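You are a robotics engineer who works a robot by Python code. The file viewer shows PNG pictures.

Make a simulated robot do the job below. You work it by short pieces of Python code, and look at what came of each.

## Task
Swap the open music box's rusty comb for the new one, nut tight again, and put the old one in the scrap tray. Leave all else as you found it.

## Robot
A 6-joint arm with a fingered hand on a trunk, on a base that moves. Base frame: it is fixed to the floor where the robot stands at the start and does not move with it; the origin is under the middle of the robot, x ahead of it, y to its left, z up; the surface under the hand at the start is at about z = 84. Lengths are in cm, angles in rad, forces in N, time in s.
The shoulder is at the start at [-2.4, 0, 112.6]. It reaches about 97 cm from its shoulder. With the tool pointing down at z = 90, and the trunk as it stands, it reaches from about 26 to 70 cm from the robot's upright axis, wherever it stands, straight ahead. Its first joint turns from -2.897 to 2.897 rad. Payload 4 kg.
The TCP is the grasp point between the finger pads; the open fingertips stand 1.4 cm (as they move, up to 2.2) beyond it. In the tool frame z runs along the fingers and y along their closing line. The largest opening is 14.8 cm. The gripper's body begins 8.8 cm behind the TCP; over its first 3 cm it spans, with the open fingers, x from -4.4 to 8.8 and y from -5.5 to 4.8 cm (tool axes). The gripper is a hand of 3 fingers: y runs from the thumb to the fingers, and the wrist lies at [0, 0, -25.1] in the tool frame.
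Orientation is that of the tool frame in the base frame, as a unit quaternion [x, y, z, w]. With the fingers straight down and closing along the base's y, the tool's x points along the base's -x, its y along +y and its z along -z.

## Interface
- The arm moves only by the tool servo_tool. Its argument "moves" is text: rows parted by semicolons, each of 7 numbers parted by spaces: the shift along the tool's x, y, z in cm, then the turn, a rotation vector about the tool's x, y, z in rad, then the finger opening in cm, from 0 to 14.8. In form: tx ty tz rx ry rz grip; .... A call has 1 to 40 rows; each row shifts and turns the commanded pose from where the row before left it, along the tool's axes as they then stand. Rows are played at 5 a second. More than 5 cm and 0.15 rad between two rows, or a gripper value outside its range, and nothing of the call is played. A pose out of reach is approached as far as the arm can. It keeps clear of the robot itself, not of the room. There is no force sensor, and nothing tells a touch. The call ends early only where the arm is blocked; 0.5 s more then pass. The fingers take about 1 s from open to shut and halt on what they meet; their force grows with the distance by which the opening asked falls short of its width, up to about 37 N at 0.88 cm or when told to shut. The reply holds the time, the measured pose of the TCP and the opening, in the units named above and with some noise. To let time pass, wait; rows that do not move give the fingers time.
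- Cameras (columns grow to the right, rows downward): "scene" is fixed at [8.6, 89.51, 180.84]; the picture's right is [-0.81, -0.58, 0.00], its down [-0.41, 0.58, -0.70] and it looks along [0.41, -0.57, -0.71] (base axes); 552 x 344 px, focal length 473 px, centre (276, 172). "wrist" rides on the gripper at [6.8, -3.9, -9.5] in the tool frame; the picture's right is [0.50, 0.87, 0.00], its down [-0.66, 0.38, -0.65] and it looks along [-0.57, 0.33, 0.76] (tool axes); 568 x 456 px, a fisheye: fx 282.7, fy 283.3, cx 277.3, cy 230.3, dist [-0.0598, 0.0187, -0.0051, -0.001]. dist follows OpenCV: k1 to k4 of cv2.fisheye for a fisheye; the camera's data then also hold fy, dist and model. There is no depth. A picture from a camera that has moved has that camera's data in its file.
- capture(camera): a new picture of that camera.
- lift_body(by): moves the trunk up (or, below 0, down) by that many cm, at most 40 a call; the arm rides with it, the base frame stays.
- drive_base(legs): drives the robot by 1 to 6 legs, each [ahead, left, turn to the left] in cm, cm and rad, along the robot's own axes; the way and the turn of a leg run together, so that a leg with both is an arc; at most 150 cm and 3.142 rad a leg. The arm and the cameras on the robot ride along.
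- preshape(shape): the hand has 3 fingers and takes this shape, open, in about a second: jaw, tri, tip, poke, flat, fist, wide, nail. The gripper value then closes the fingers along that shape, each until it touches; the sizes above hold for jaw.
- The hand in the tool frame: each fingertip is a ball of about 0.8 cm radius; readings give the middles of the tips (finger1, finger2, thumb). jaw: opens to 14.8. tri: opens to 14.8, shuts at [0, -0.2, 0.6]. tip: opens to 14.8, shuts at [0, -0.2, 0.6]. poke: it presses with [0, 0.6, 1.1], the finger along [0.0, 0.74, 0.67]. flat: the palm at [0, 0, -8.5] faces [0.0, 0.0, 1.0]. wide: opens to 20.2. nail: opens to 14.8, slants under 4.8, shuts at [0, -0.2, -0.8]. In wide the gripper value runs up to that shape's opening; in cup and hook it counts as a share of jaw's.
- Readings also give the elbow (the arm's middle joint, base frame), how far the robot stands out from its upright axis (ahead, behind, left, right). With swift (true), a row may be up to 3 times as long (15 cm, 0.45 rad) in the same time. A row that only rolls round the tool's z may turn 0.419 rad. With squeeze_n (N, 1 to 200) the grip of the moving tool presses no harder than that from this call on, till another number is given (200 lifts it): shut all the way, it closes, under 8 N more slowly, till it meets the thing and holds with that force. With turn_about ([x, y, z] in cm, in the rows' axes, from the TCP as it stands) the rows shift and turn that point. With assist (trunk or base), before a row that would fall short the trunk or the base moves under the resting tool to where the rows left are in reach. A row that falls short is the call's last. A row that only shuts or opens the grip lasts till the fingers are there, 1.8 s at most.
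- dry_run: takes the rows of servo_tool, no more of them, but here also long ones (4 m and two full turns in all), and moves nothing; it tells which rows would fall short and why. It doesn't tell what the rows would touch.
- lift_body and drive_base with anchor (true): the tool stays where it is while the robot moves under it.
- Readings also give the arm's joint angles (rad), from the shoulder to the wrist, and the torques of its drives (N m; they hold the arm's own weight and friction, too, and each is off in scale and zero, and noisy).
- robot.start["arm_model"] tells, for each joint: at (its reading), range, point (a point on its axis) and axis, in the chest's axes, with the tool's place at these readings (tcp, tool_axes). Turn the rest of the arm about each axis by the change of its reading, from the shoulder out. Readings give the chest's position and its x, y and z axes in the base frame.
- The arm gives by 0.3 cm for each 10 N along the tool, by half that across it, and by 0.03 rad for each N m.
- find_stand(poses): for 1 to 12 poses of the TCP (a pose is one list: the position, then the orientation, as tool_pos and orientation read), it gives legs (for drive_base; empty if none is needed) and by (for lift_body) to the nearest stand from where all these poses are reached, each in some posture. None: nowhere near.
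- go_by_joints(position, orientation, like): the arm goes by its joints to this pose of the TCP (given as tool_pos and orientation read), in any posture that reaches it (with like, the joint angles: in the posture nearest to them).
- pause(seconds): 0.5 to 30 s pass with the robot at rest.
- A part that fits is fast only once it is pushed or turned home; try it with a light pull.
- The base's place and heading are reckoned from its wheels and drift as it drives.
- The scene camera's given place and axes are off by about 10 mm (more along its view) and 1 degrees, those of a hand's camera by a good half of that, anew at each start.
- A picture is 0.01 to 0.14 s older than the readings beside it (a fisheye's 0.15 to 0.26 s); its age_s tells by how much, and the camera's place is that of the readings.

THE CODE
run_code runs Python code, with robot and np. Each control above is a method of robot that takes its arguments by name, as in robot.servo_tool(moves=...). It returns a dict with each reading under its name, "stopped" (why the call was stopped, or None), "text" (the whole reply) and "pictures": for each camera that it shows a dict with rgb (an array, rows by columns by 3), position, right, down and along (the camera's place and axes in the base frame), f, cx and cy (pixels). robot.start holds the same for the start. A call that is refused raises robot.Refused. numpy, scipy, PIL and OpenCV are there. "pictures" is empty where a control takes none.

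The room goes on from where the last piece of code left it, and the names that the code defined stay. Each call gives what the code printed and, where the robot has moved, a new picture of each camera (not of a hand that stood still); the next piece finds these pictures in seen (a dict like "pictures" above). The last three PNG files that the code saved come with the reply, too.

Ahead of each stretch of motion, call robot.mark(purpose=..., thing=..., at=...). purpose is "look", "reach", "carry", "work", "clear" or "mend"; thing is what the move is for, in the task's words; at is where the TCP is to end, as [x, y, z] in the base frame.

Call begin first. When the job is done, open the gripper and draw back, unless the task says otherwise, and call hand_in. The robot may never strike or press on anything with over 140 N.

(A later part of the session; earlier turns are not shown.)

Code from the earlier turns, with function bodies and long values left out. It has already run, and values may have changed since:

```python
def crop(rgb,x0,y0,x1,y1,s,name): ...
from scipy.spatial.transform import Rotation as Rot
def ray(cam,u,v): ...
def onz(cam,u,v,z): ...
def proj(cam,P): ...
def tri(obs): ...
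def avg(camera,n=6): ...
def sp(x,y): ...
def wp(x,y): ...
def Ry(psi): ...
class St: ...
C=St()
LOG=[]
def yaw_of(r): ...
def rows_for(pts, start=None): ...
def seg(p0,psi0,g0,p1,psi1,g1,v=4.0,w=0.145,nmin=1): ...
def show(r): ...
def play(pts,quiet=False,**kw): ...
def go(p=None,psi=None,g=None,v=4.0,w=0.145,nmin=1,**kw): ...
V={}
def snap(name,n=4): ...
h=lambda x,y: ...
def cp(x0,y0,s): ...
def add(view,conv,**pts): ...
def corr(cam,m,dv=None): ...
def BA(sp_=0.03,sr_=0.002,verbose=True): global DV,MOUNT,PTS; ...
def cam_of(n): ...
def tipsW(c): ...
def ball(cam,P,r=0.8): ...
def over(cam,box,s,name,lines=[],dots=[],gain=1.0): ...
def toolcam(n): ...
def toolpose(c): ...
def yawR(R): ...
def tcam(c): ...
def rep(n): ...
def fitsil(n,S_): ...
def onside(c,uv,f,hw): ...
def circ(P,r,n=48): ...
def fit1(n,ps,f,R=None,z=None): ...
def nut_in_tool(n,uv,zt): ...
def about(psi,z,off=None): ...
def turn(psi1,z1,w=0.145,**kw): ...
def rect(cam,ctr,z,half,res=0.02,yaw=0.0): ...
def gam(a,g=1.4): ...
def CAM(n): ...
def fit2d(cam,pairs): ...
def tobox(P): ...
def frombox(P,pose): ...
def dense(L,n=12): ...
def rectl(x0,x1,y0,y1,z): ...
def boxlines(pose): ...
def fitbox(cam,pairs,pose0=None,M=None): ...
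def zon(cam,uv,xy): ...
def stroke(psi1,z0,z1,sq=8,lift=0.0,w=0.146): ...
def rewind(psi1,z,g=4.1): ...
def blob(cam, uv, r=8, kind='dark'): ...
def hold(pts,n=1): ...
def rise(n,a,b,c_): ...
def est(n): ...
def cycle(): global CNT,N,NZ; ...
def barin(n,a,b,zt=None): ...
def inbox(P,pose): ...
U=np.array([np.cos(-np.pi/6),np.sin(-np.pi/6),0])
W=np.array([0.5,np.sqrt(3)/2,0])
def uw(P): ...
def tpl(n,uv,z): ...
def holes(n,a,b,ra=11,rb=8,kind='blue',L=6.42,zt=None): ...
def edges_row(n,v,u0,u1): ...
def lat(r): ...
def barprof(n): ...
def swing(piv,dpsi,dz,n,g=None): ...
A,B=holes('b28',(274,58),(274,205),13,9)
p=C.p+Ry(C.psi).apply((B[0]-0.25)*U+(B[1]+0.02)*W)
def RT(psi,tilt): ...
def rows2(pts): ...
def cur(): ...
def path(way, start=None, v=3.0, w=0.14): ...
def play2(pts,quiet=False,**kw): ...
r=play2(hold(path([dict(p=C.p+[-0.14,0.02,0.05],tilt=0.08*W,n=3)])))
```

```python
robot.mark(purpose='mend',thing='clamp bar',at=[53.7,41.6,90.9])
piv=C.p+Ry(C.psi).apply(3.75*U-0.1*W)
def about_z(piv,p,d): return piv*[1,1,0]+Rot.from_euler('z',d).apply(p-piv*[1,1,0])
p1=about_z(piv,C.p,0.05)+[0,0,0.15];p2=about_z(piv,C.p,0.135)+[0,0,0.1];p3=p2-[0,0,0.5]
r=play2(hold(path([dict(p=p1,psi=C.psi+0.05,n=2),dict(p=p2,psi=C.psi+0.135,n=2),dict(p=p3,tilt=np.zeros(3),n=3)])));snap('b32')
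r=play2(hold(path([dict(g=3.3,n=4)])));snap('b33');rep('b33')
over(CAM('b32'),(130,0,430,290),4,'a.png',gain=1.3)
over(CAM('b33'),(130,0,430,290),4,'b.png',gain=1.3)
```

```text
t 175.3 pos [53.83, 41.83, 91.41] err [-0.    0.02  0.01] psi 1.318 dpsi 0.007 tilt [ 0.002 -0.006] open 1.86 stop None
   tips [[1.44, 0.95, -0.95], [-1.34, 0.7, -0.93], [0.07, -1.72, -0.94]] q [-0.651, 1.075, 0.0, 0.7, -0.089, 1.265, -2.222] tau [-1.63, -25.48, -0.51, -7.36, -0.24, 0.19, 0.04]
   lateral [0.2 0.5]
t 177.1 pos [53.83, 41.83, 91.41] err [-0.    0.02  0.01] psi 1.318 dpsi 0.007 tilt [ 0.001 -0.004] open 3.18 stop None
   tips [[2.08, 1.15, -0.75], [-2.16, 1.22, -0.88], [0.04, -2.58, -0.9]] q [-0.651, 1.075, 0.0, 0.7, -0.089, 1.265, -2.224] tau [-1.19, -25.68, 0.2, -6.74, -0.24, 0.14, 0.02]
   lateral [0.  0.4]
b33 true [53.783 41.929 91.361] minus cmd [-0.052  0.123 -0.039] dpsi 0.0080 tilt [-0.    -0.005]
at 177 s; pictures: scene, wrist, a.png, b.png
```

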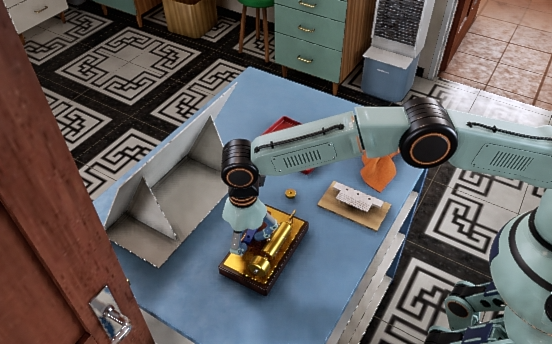

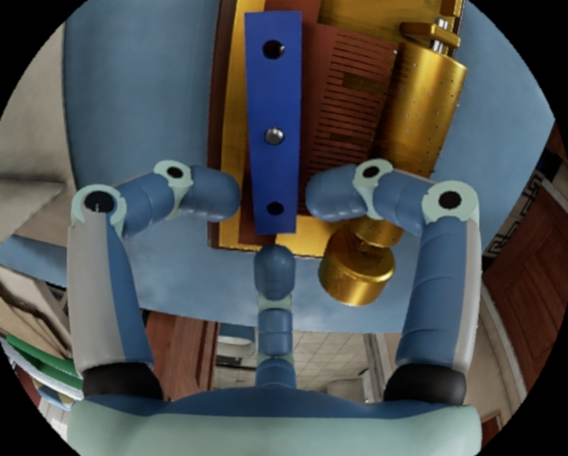

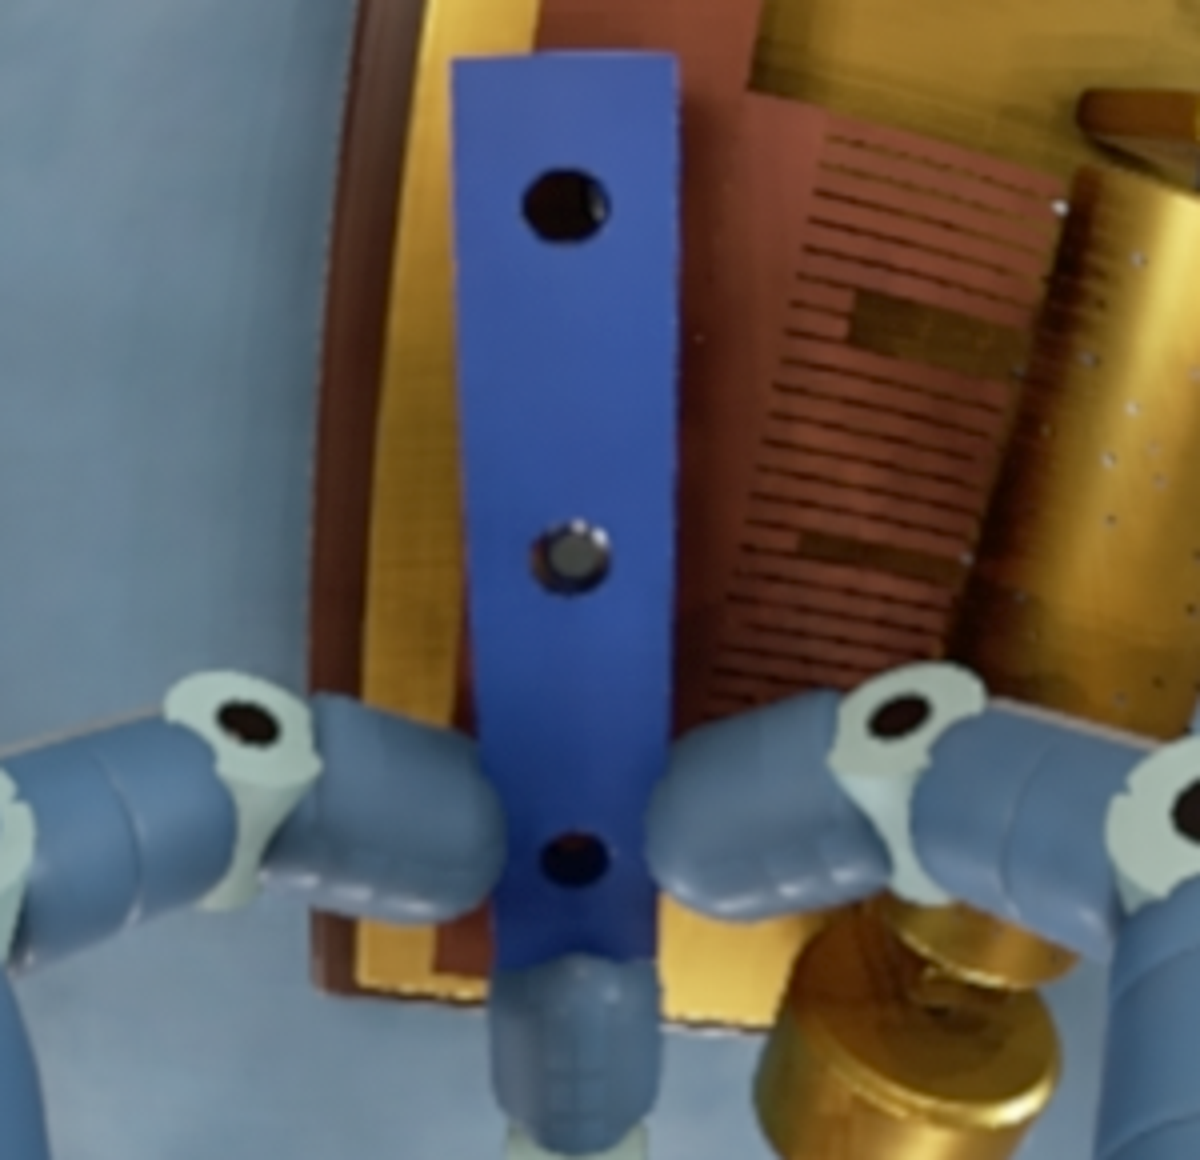

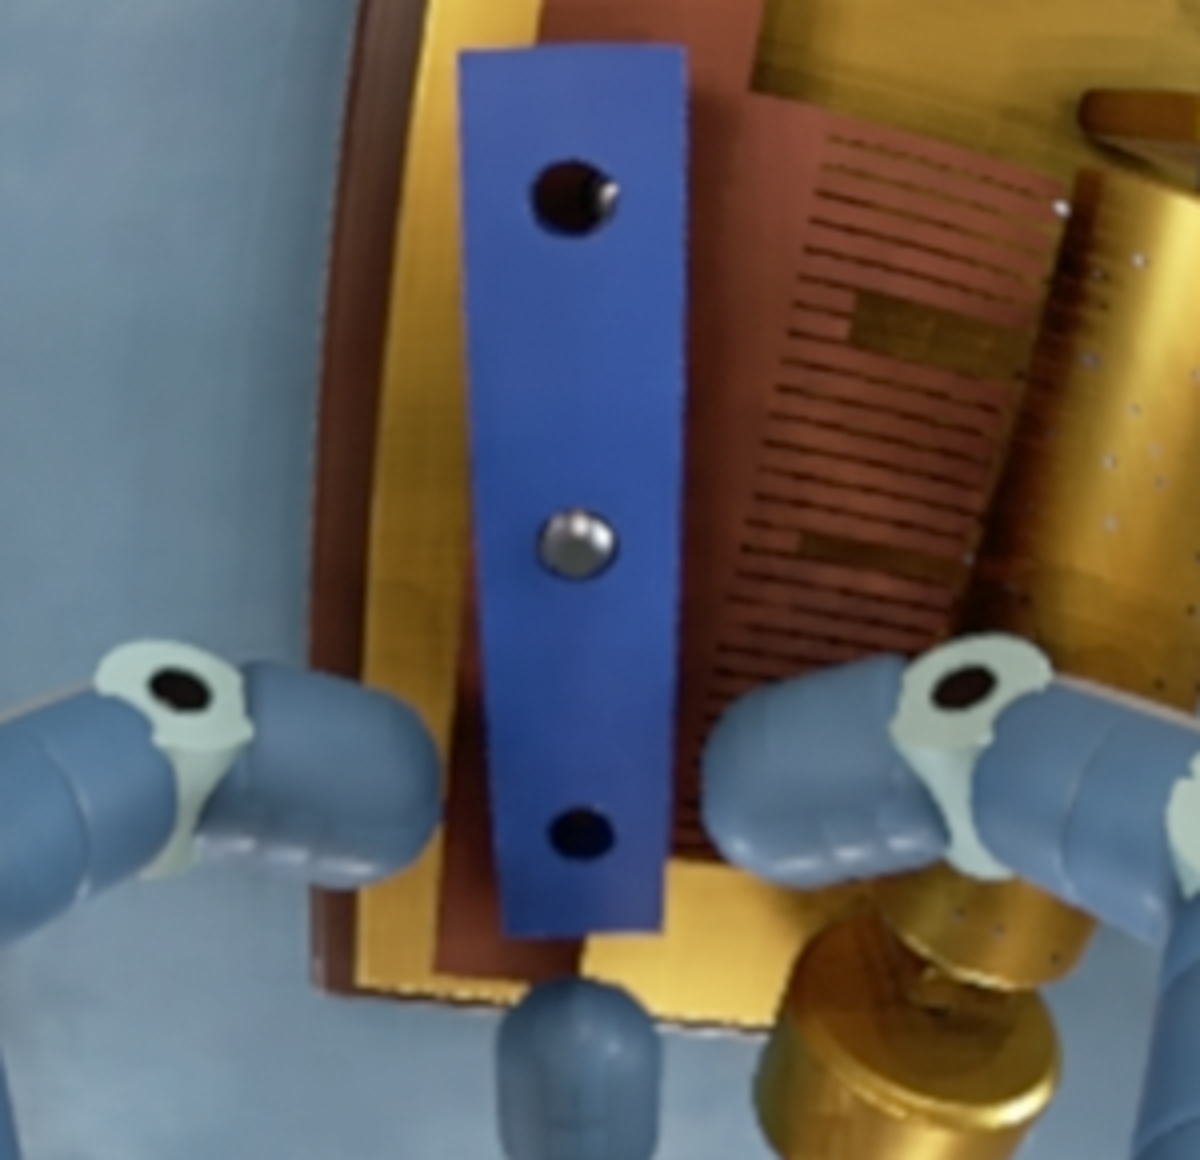

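```python
A,B=holes('b33',(273,49),(275,208),14,9,zt=0.0)
an=np.arctan2(*(A-B)[[1,0]]);e=(A-B)/np.linalg.norm(A-B);print(np.linalg.norm(A-B))
ctr=B-0.05*e;tgt=C.p+Ry(C.psi).apply(ctr[0]*U+ctr[1]*W);psiT=C.psi-an;print(tgt,psiT)
robot.mark(purpose='reach',thing='clamp bar',at=[tgt[0],tgt[1],92.1])
play2(path([dict(p=[tgt[0],tgt[1],94.3],psi=psiT,g=5.5,v=1.0)]),quiet=True)
r=robot.preshape(shape='jaw');C.g=r['opening']
r=play2(hold(path([dict(g=3.8),dict(p=[tgt[0],tgt[1],92.12],v=0.6)])));snap('b34');rep('b34')
A,B=holes('b34',(274,62),(275,204),12,8)
over(CAM('b34'),(130,0,430,290),4,'a.png',gain=1.3)
```

```text
b33 px [272.9  49. ] [274.7 208. ] far [ 6.993 -0.028  0.   ] near [0.58  0.015 0.   ] ang -0.0066
6.413842502225283
[53.962 41.292 91.4  ] 1.3246444016645402
t 182.6 pos [53.8, 41.35, 92.21] err [-0.16  0.06  0.09] psi 1.325 dpsi 0.010 tilt [-0.004  0.002] open 3.72 stop None
   tips [[2.39, 1.45, 0.57], [-2.35, 1.22, 0.6], [-0.09, -2.72, 0.59]] q [-0.642, 1.054, 0.0, 0.721, -0.079, 1.264, -2.244] tau [-1.25, -26.03, 0.11, -6.49, -0.18, 0.11, 0.07]
   lateral [0.1 0.1]
b34 true [53.928 41.381 91.966] minus cmd [-0.034  0.089 -0.154] dpsi 0.0106 tilt [-0.003  0.001]
b34 px [273.9  60.8] [274.2 207.6] far [ 6.499 -0.002  0.711] near [ 0.079 -0.016  0.711] ang 0.0022
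at 183 s; pictures: scene, wrist, a.png
```

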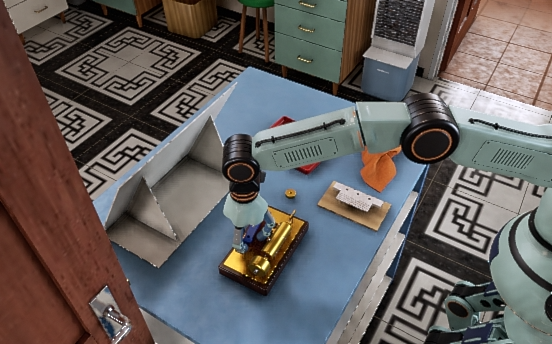

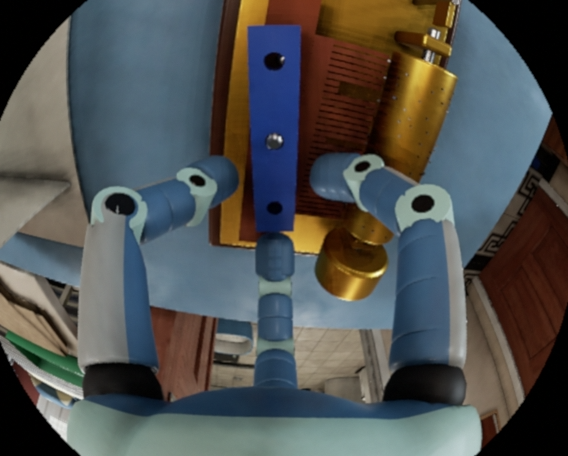

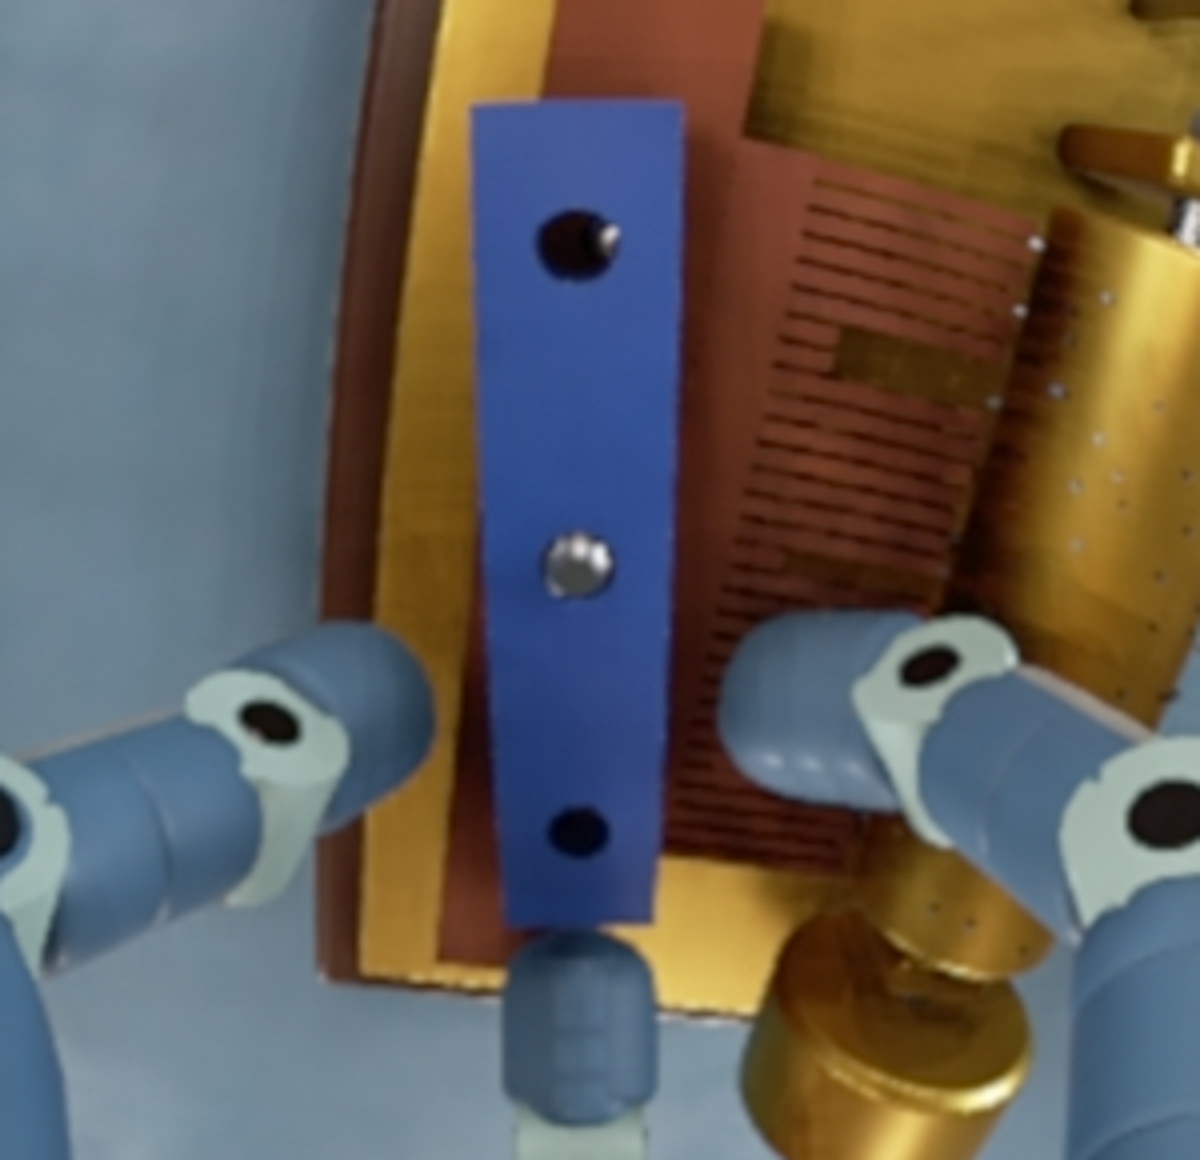

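```python
r=play2(hold(path([dict(g=3.2),dict(g=0.0)])),squeeze_n=18);snap('b35');rep('b35')
A,B=holes('b35',(274,61),(275,207),12,8)
over(CAM('b35'),(130,0,430,290),4,'a.png',gain=1.3)
```

```text
t 184.5 pos [53.78, 41.49, 92.07] err [-0.18  0.2  -0.05] psi 1.325 dpsi 0.010 tilt [-0.004  0.002] open 1.92 stop None
   tips [[1.29, 0.87, 0.48], [-1.39, 0.77, 0.6], [-0.06, -1.61, 0.47]] q [-0.642, 1.054, 0.0, 0.721, -0.079, 1.264, -2.244] tau [0.15, -26.54, -0.3, -6.93, -0.62, 0.44, 0.05]
   lateral [0.  2.4]
b35 true [53.869 41.412 92.015] minus cmd [-0.092  0.121 -0.105] dpsi 0.0112 tilt [-0.004  0.005]
b35 px [274.1  57.7] [273.7 206.6] far [6.624 0.008 0.612] near [ 0.205 -0.033  0.612] ang 0.0064
at 184 s; pictures: scene, wrist, a.png
```

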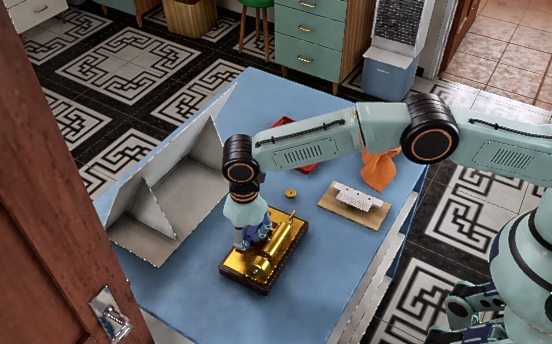

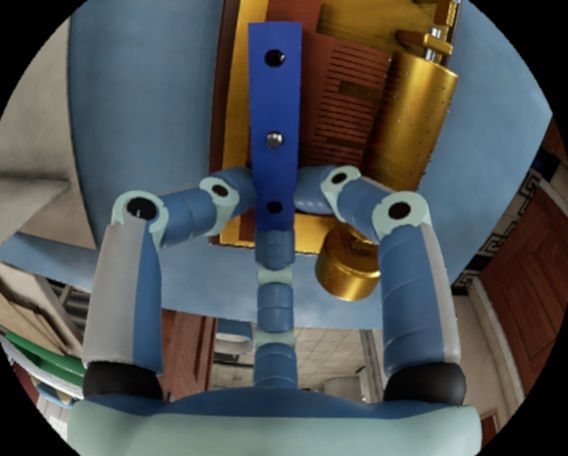

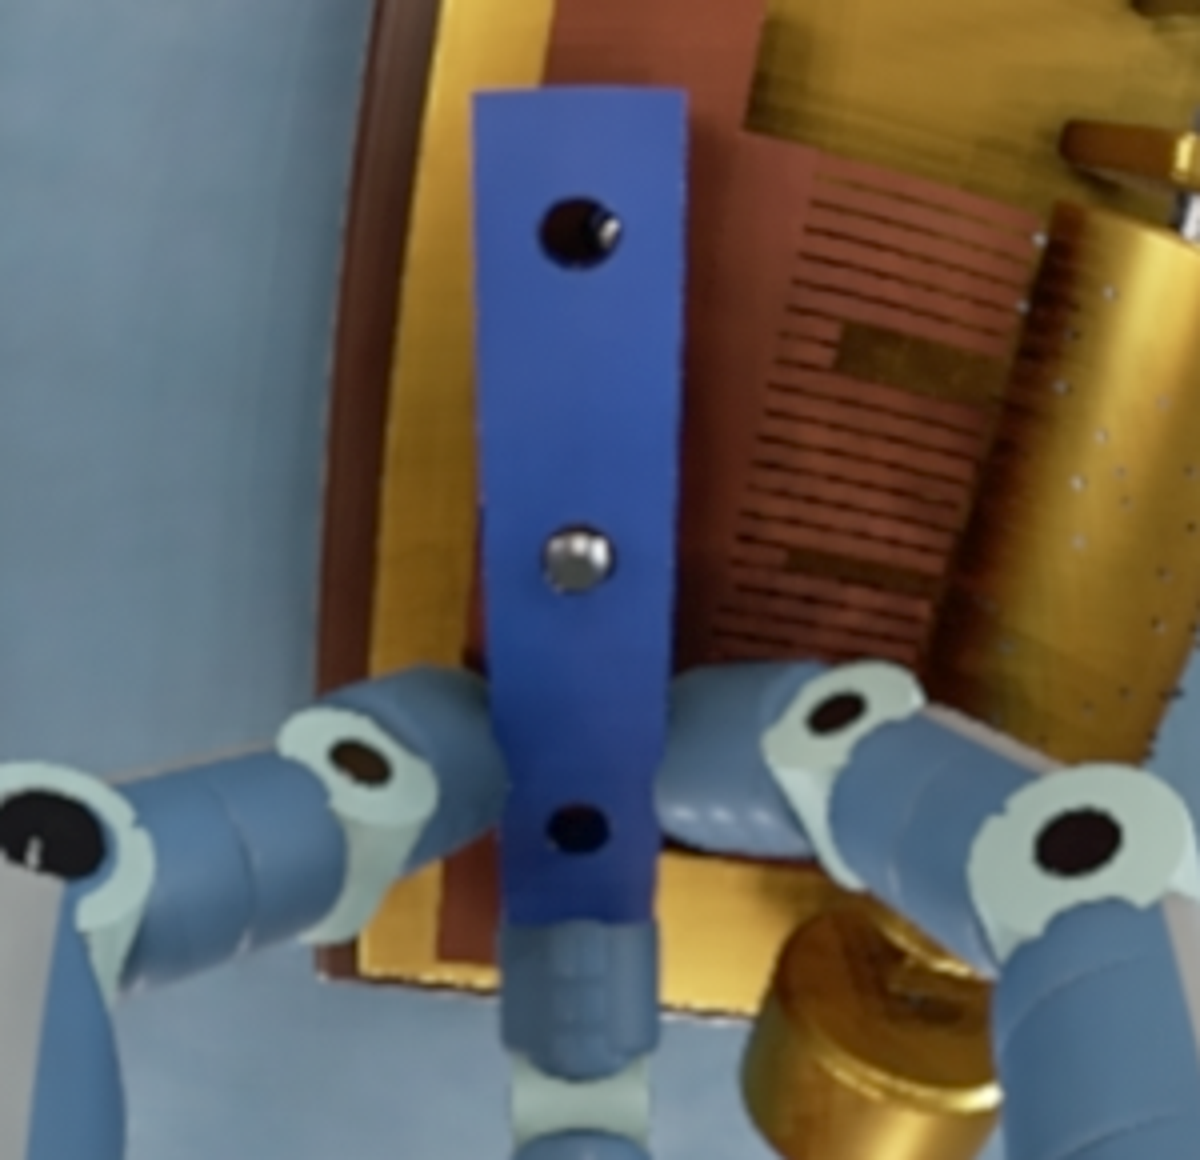

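```python
robot.mark(purpose='carry',thing='clamp bar',at=[57,23.3,86.4])
r=play2(hold(path([dict(p=C.p+[-0.03,0.16,0.05]),dict(p=C.p+[-0.04,0.18,0.55],v=0.25)])));snap('b36');rep('b36')
A,B=holes('b36',(274,58),(275,207),12,8)
over(CAM('b36'),(130,0,430,290),4,'a.png',gain=1.3)
for n in ['b34','b35','b36']: barprof(n)
```

```text
t 185.7 pos [53.85, 41.66, 92.68] err [-0.07  0.19  0.01] psi 1.325 dpsi 0.010 tilt [-0.002  0.003] open 2.01 stop None
   tips [[1.29, 0.87, 0.48], [-1.28, 0.69, 0.32], [-0.06, -1.61, 0.47]] q [-0.646, 1.054, 0.0, 0.702, -0.077, 1.281, -2.243] tau [-0.39, -26.08, -0.11, -7.4, -0.54, 0.34, 0.04]
   lateral [-0.1  1.9]
b36 true [53.858 41.568 92.565] minus cmd [-0.064  0.097 -0.105] dpsi 0.0107 tilt [-0.003  0.005]
b36 px [276.3  53.3] [273.1 203. ] far [6.79  0.081 0.652] near [ 0.372 -0.061  0.652] ang 0.0221
b34 slope 0.060 z(u=1) 0.28 w [-0.005 -0.004 -0.009 -0.024]
b35 slope 0.084 z(u=1) 0.09 w [ 0.012  0.006  0.005 -0.018]
b36 slope 0.135 z(u=1) 0.22 w [ 0.089  0.06   0.036 -0.009]
at 186 s; pictures: scene, wrist, a.png
```

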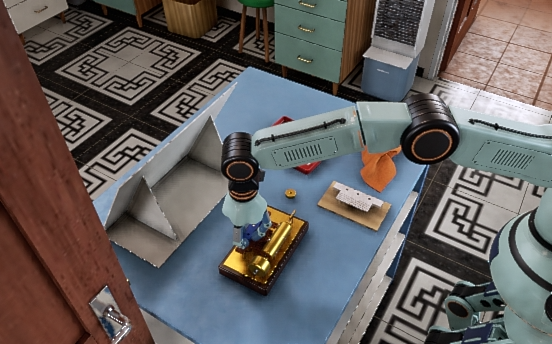

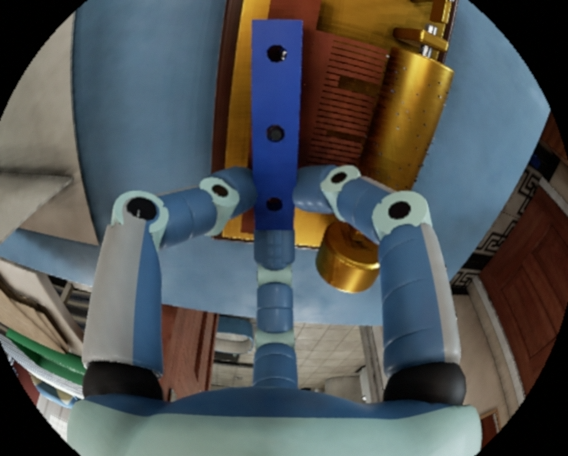

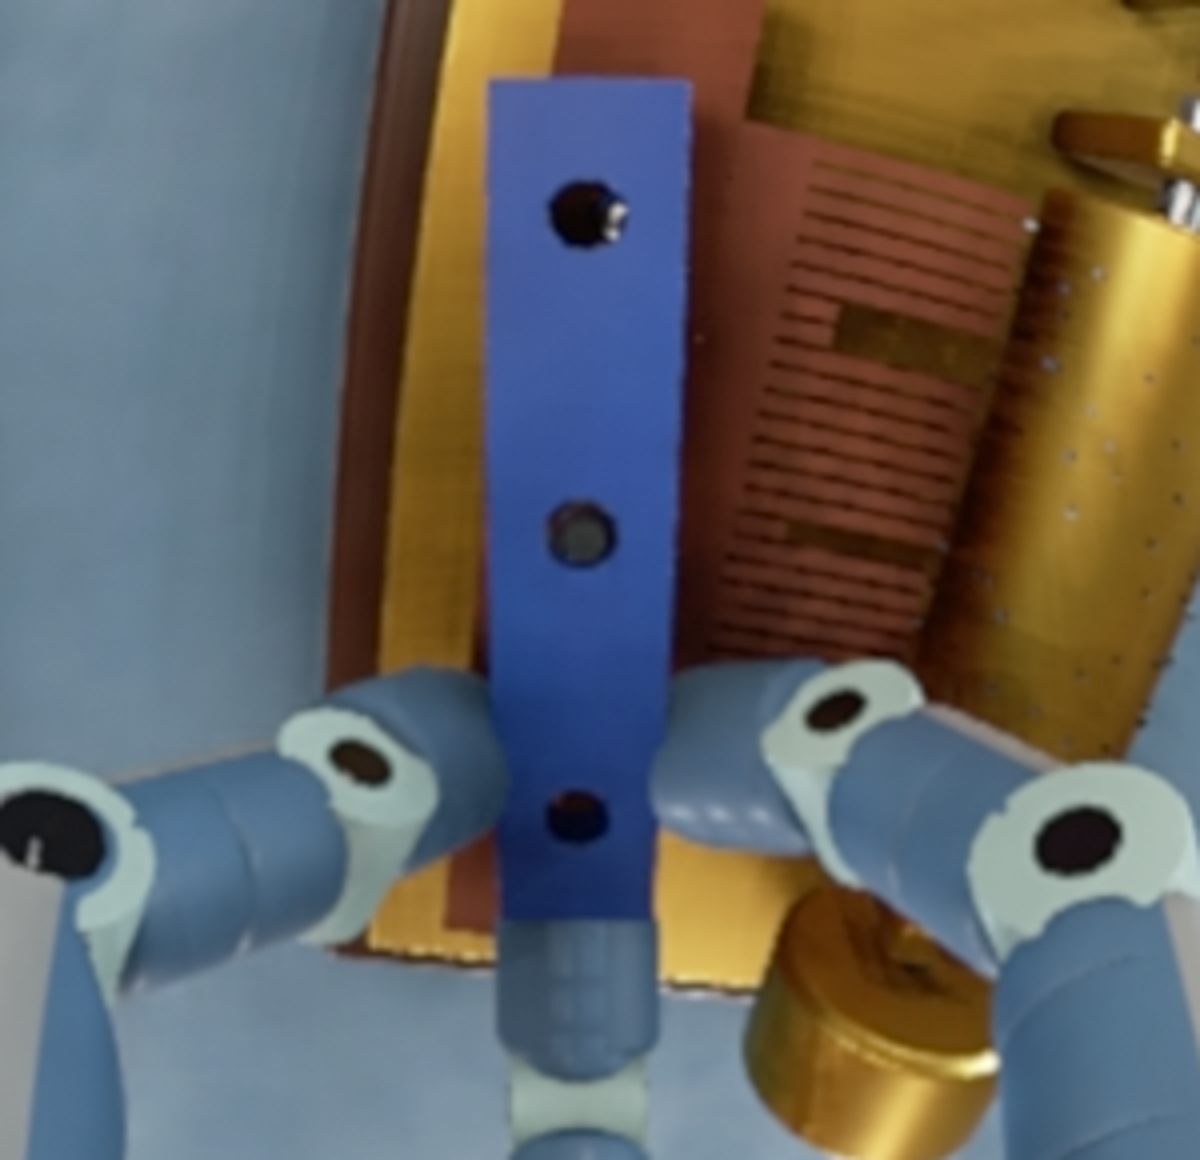

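```python
r=play2(hold(path([dict(p=C.p+[-0.02,0.12,0.4],v=0.22)])));snap('b37');rep('b37')
over(CAM('b37'),(130,0,430,290),4,'a.png',gain=1.3)
for n in ['b34','b35','b36','b37']:
    a,b=edges_row(n,35,250,300);print(n,b-a)
```

```text
t 186.6 pos [53.82, 41.92, 93.03] err [-0.08  0.33 -0.04] psi 1.325 dpsi 0.010 tilt [-0.005  0.003] open 1.93 stop None
   tips [[1.29, 0.87, 0.48], [-1.15, 0.62, 0.41], [-0.06, -1.61, 0.47]] q [-0.648, 1.056, 0.0, 0.689, -0.077, 1.293, -2.241] tau [0.93, -26.05, -0.38, -7.39, -0.87, 0.47, 0.07]
   lateral [-0.5  3.3]
b37 true [53.949 41.877 93.029] minus cmd [ 0.047  0.286 -0.041] dpsi 0.0094 tilt [-0.005  0.004]
b34 53.27350677362318
b35 53.66486690413112
b36 51.01398751187327
b37 49.05414281940858
at 187 s; pictures: scene, wrist, a.png
```

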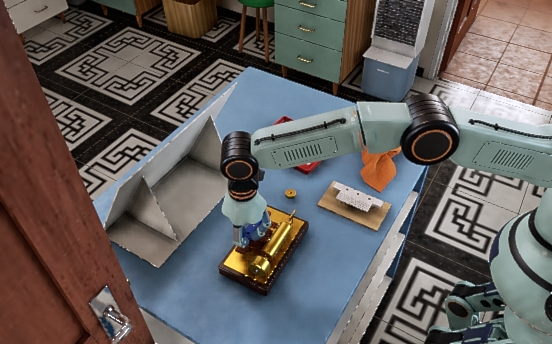

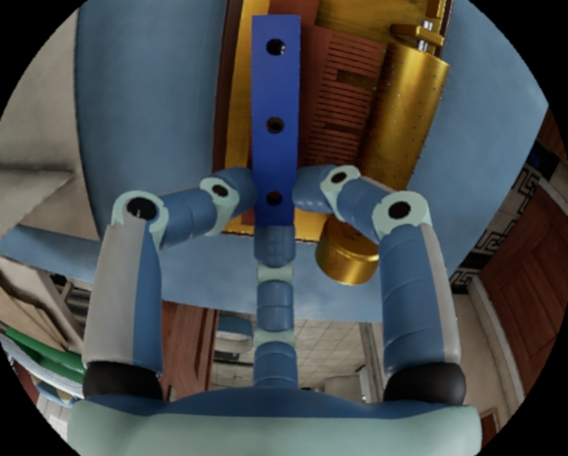

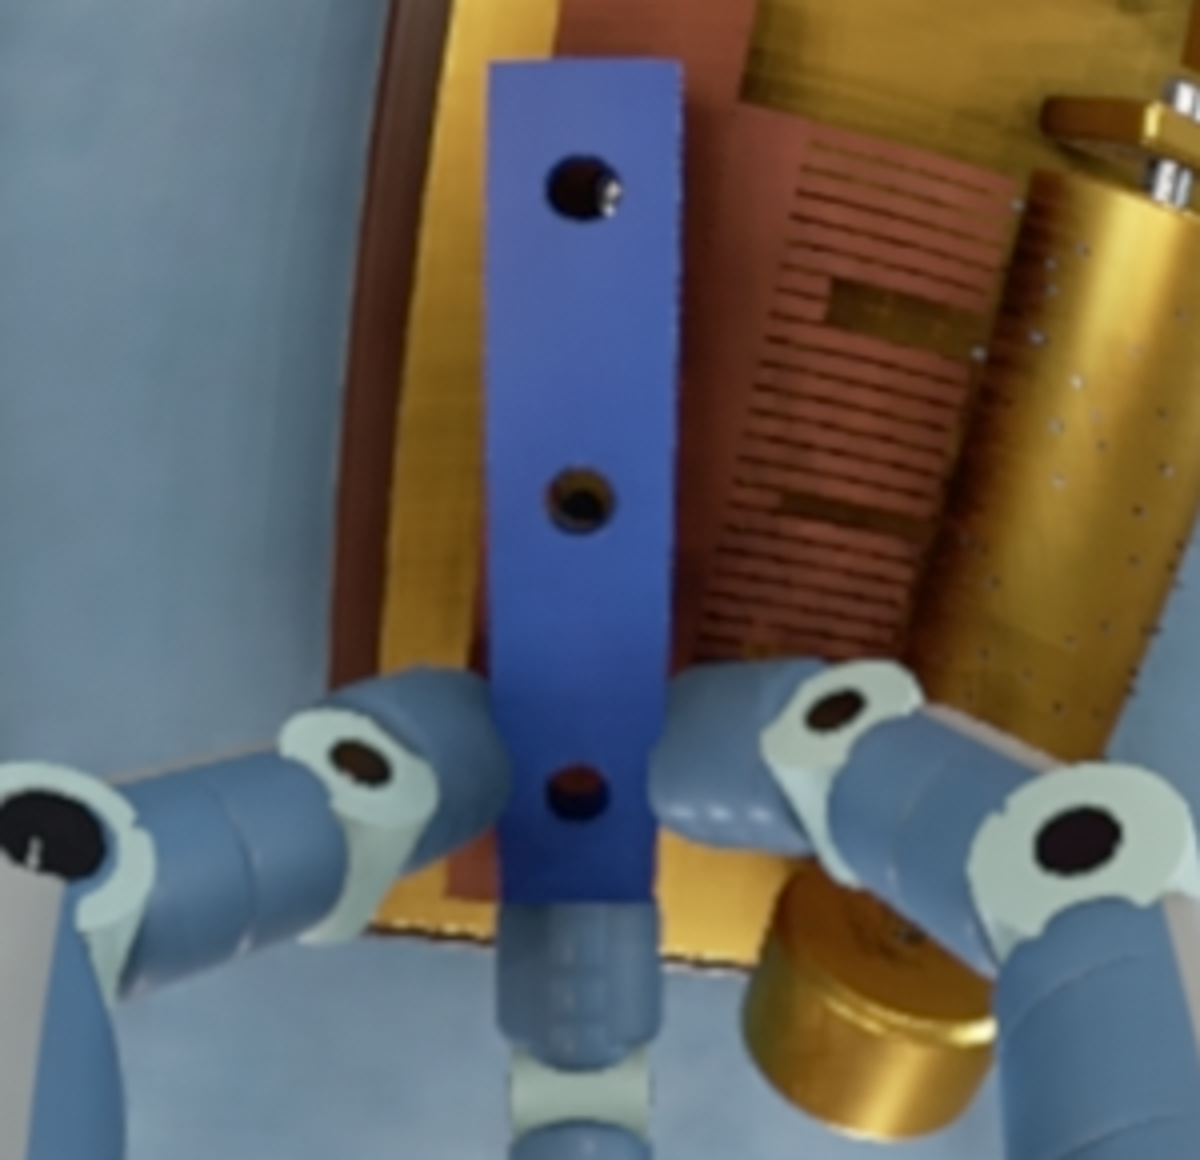

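```python
robot.mark(purpose='mend',thing='clamp bar',at=[54.0,38.1,92.15])
r=play2(path([dict(p=C.p+[0,0.05,-0.95],v=0.3),dict(g=3.6,n=2)]),quiet=True)
P=frombox([0,0,0],[54.85,38.28,0]);psiJ=C.psi+np.pi/6
tgt=P+Ry(psiJ).apply([0,0.9,0]);print(tgt)
r=play2(hold(path([dict(p=C.p+[0,-0.1,1.8],g=4.4,v=1.0),dict(p=[tgt[0],tgt[1],93.9],psi=psiJ,g=4.8,v=1.2)])));snap('b38');rep('b38')
over(CAM('b38'),(160,60,400,280),5,'a.png',gain=1.3)
```

```text
[53.984 38.033  0.   ]
t 190.4 pos [53.9, 38.16, 93.93] err [-0.08  0.13  0.03] psi 1.848 dpsi 0.009 tilt [ 0.004 -0.001] open 4.81 stop None
   tips [[2.91, 1.56, 0.55], [-2.65, 1.63, 0.59], [0.03, -3.22, 0.63]] q [-0.607, 0.944, 0.0, 0.887, -0.084, 1.203, -2.793] tau [-0.63, -24.36, -0.22, -6.89, -0.21, 0.21, 0.08]
   lateral [0.3 0.4]
b38 true [53.839 37.965 93.836] minus cmd [-0.146 -0.068 -0.064] dpsi 0.0088 tilt [ 0.003 -0.001]
at 190 s; pictures: scene, wrist, a.png
```

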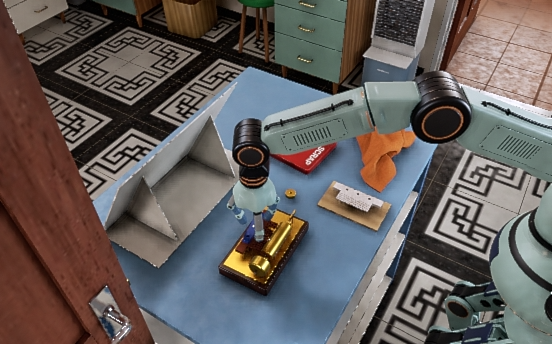

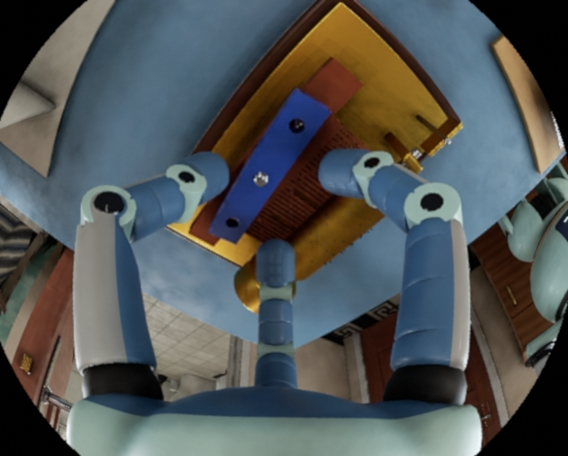

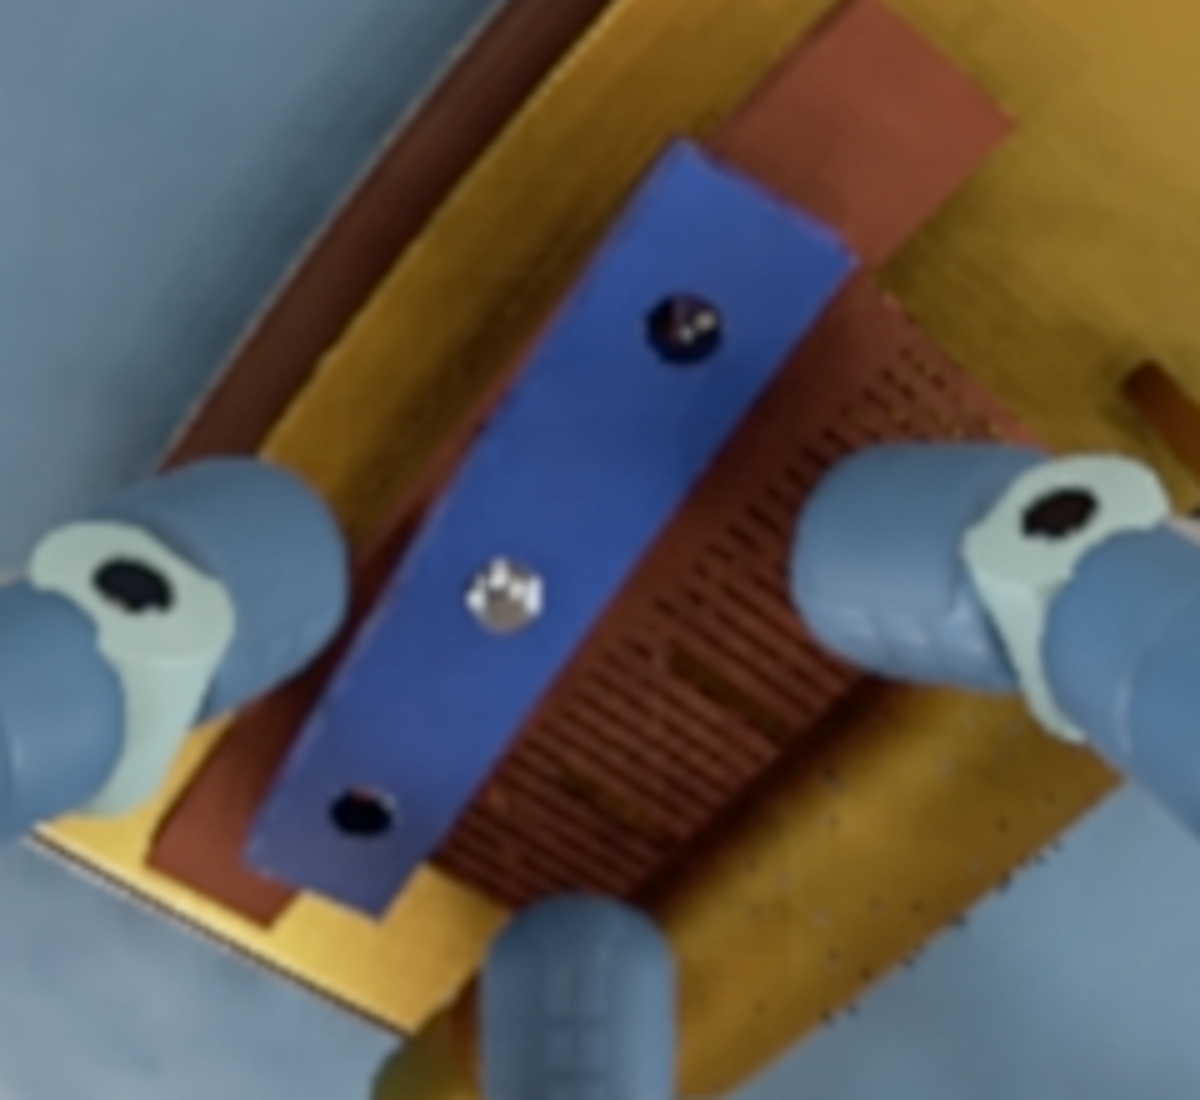

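```python
print(C.p,C.psi,C.tilt,C.g)
print(list(V.keys())[-10:])
from PIL import Image
w=robot.capture(camera='wrist')
print(w.keys())
Image.fromarray(w['pictures']['wrist']['rgb']).resize((1136,912),Image.LANCZOS).save('w.png')
```

```text
[53.984 38.033 93.9  ] 1.8482431772628392 [0. 0. 0.] 4.8
['b29', 'b30', 'b31', 'b32', 'b33', 'b34', 'b35', 'b36', 'b37', 'b38']
dict_keys(['stopped', 'text', 'taken', 'pictures'])
at 190 s; pictures: w.png
```

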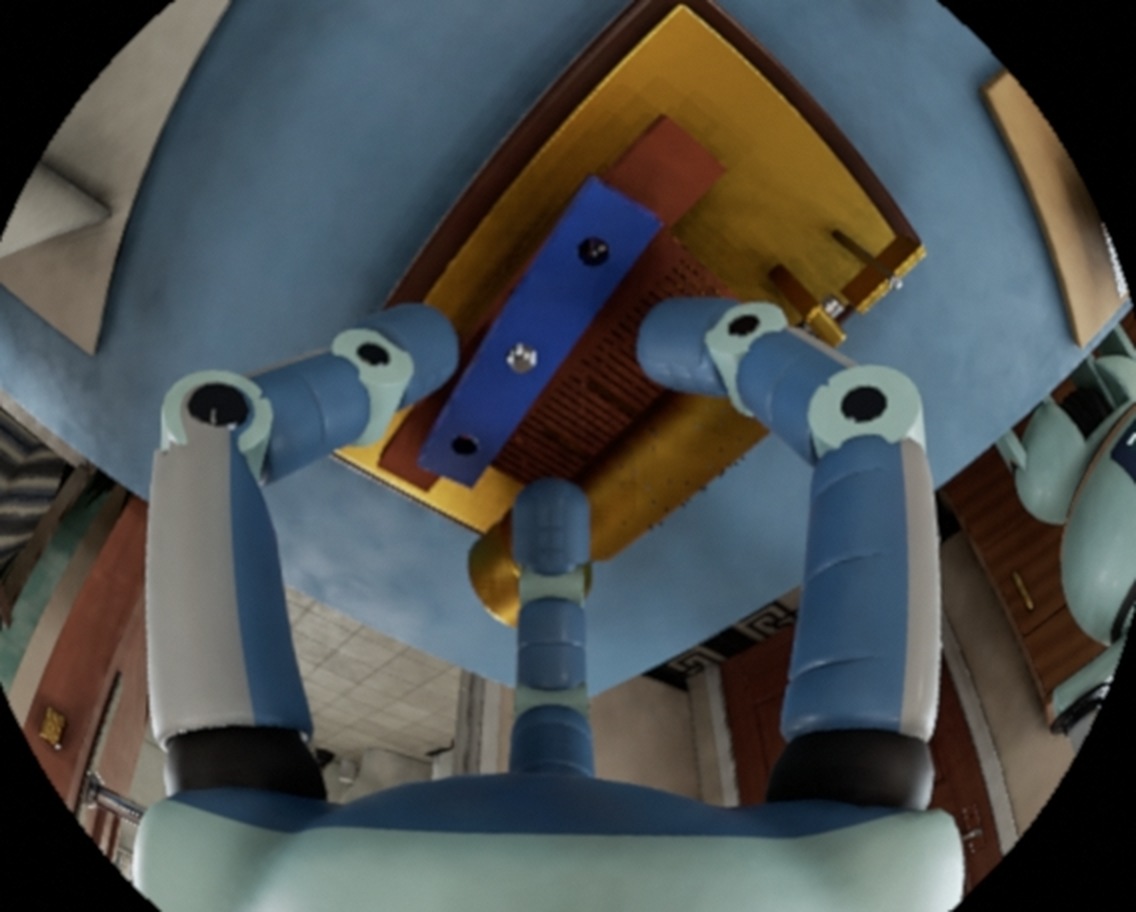

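```python
n='b38';rep(n);print(est(n))
m=barin(n,(296.5,125),(232,222))
m2=barin(n,(296.5,125),(232,222),zt=C.p[2]-91.36)
print(LOG[-1][3]['fingertips'],LOG[-1][3]['joint torques'],LOG[-1][3]['joint angles'])
c=CAM(n)
a=blob(c,(296.5,125),11,'blue');b=blob(c,(232,222),8,'blue')
A=onz(c,*a,91.36);B=onz(c,*b,91.36);print(A,B,(A+B)/2,np.linalg.norm(A-B),np.arctan2(*(B-A)[[1,0]]))
print(U,W)
```

```text
b38 true [53.839 37.965 93.836] minus cmd [-0.146 -0.068 -0.064] dpsi 0.0088 tilt [ 0.003 -0.001]
[53.869 38.063 93.883]
b38 mid [ 0.184 -0.905  2.387] ang 0.020 len 6.42
b38 mid [ 0.101 -0.868  2.54 ] ang 0.020 len 6.50
[[2.91, 1.56, 0.55], [-2.65, 1.63, 0.59], [0.03, -3.22, 0.63]] [-0.63, -24.36, -0.22, -6.89, -0.21, 0.21, 0.08] [-0.607, 0.944, 0.0, 0.887, -0.084, 1.203, -2.793]
[55.581 34.963 91.36 ] [53.882 41.198 91.36 ] [54.732 38.08  91.36 ] 6.462091110013662 1.8368433392477617
[ 0.866 -0.5    0.   ] [0.5   0.866 0.   ]
at 190 s; pictures: none, as the robot has not moved
```

```python
psi=1.83
p=C.p+Ry(C.psi).apply([0.12,0,0]);p[2]=92.17
robot.mark(purpose='reach',thing='clamp bar over the rusty comb',at=p.round(2).tolist())
r=play2(hold(path([dict(p=p,psi=psi,g=4.6,v=0.9)])))
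r=play2([(p,psi,C.tilt,0.0)],squeeze_n=18)
snap('c1',3);rep('c1')
over(CAM('c1'),(160,60,420,300),4,'a.png',gain=1.3)
```

```text
t 191.2 pos [53.96, 38.07, 92.36] err [-0.06  0.15  0.19] psi 1.830 dpsi 0.010 tilt [ 0.002 -0.001] open 4.61 stop None
   tips [[2.6, 1.45, 0.5], [-2.58, 1.52, 0.53], [-0.04, -2.96, 0.59]] q [-0.604, 0.96, 0.0, 0.902, -0.086, 1.168, -2.779] tau [-0.76, -24.54, -0.24, -7.06, -0.18, 0.12, 0.02]
   lateral [0.1 0.1]
t 192.7 pos [54.06, 37.99, 92.15] err [ 0.04  0.07 -0.02] psi 1.830 dpsi 0.010 tilt [ 0.002 -0.001] open 2.51 stop None
   tips [[1.41, 0.74, 0.61], [-1.26, 0.84, 0.68], [-0.01, -2.46, 0.59]] q [-0.604, 0.962, 0.0, 0.901, -0.086, 1.169, -2.779] tau [-1.09, -25.03, 0.04, -7.0, -0.2, 0.11, 0.09]
   lateral [0.  0.2]
c1 true [54.003 38.123 92.089] minus cmd [-0.014  0.205 -0.081] dpsi 0.0103 tilt [ 0.004 -0.003]
at 193 s; pictures: scene, wrist, a.png
```

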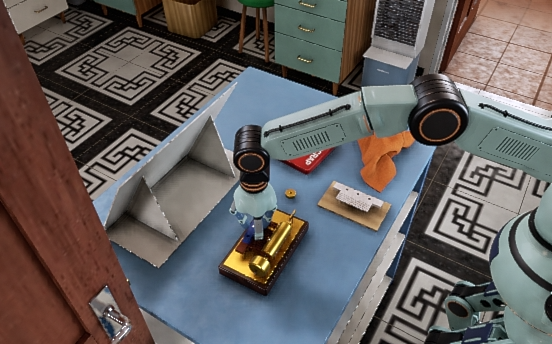

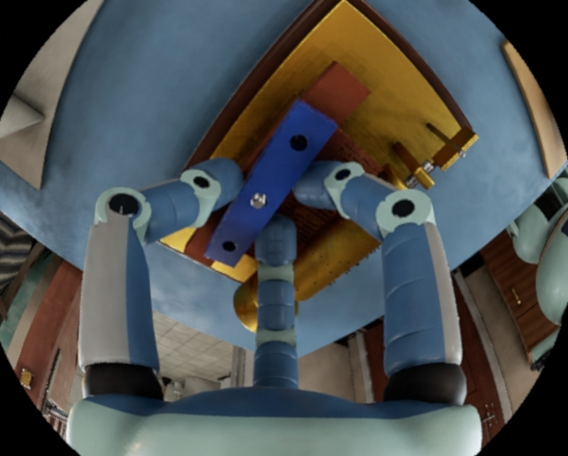

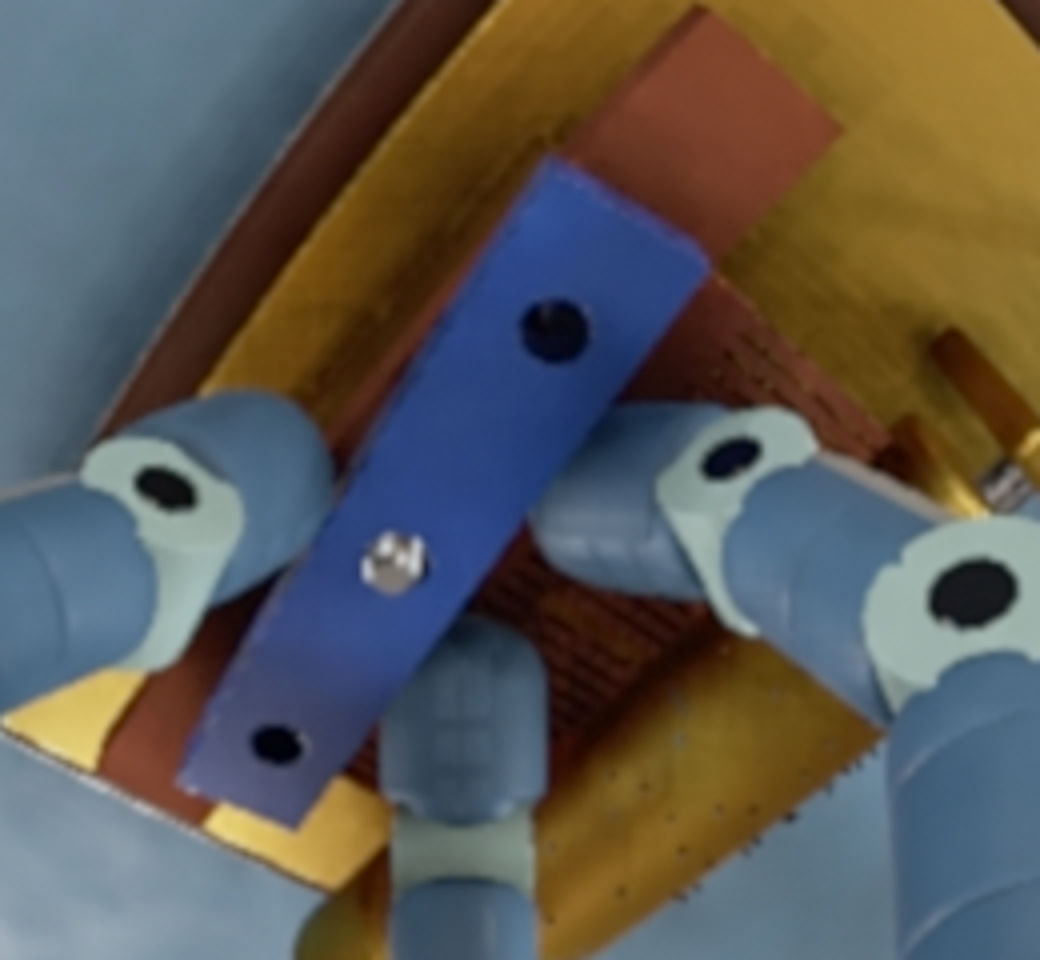

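```python
p=C.p+[0,0,1.6]
robot.mark(purpose='carry',thing='clamp bar, off the stud',at=p.round(2).tolist())
r=play2(hold(path([dict(p=p,v=0.3)])))
snap('c2',3);rep('c2')
over(CAM('c2'),(160,60,420,300),4,'a.png',gain=1.3)
```

```text
t 194.3 pos [54.05, 38.17, 93.69] err [ 0.03  0.25 -0.08] psi 1.830 dpsi 0.010 tilt [ 0.002 -0.001] open 2.22 stop None
   tips [[0.35, 0.5, 0.4], [-0.57, 0.48, 0.19], [0.0, -2.31, 0.5]] q [-0.606, 0.944, 0.0, 0.89, -0.084, 1.199, -2.779] tau [-1.0, -25.35, -0.61, -7.21, -0.12, 0.24, 0.06]
   lateral [0.6 0.2]
c2 true [53.979 37.996 93.548] minus cmd [-0.038  0.078 -0.222] dpsi 0.0110 tilt [ 0.003 -0.004]
at 194 s; pictures: scene, wrist, a.png
```

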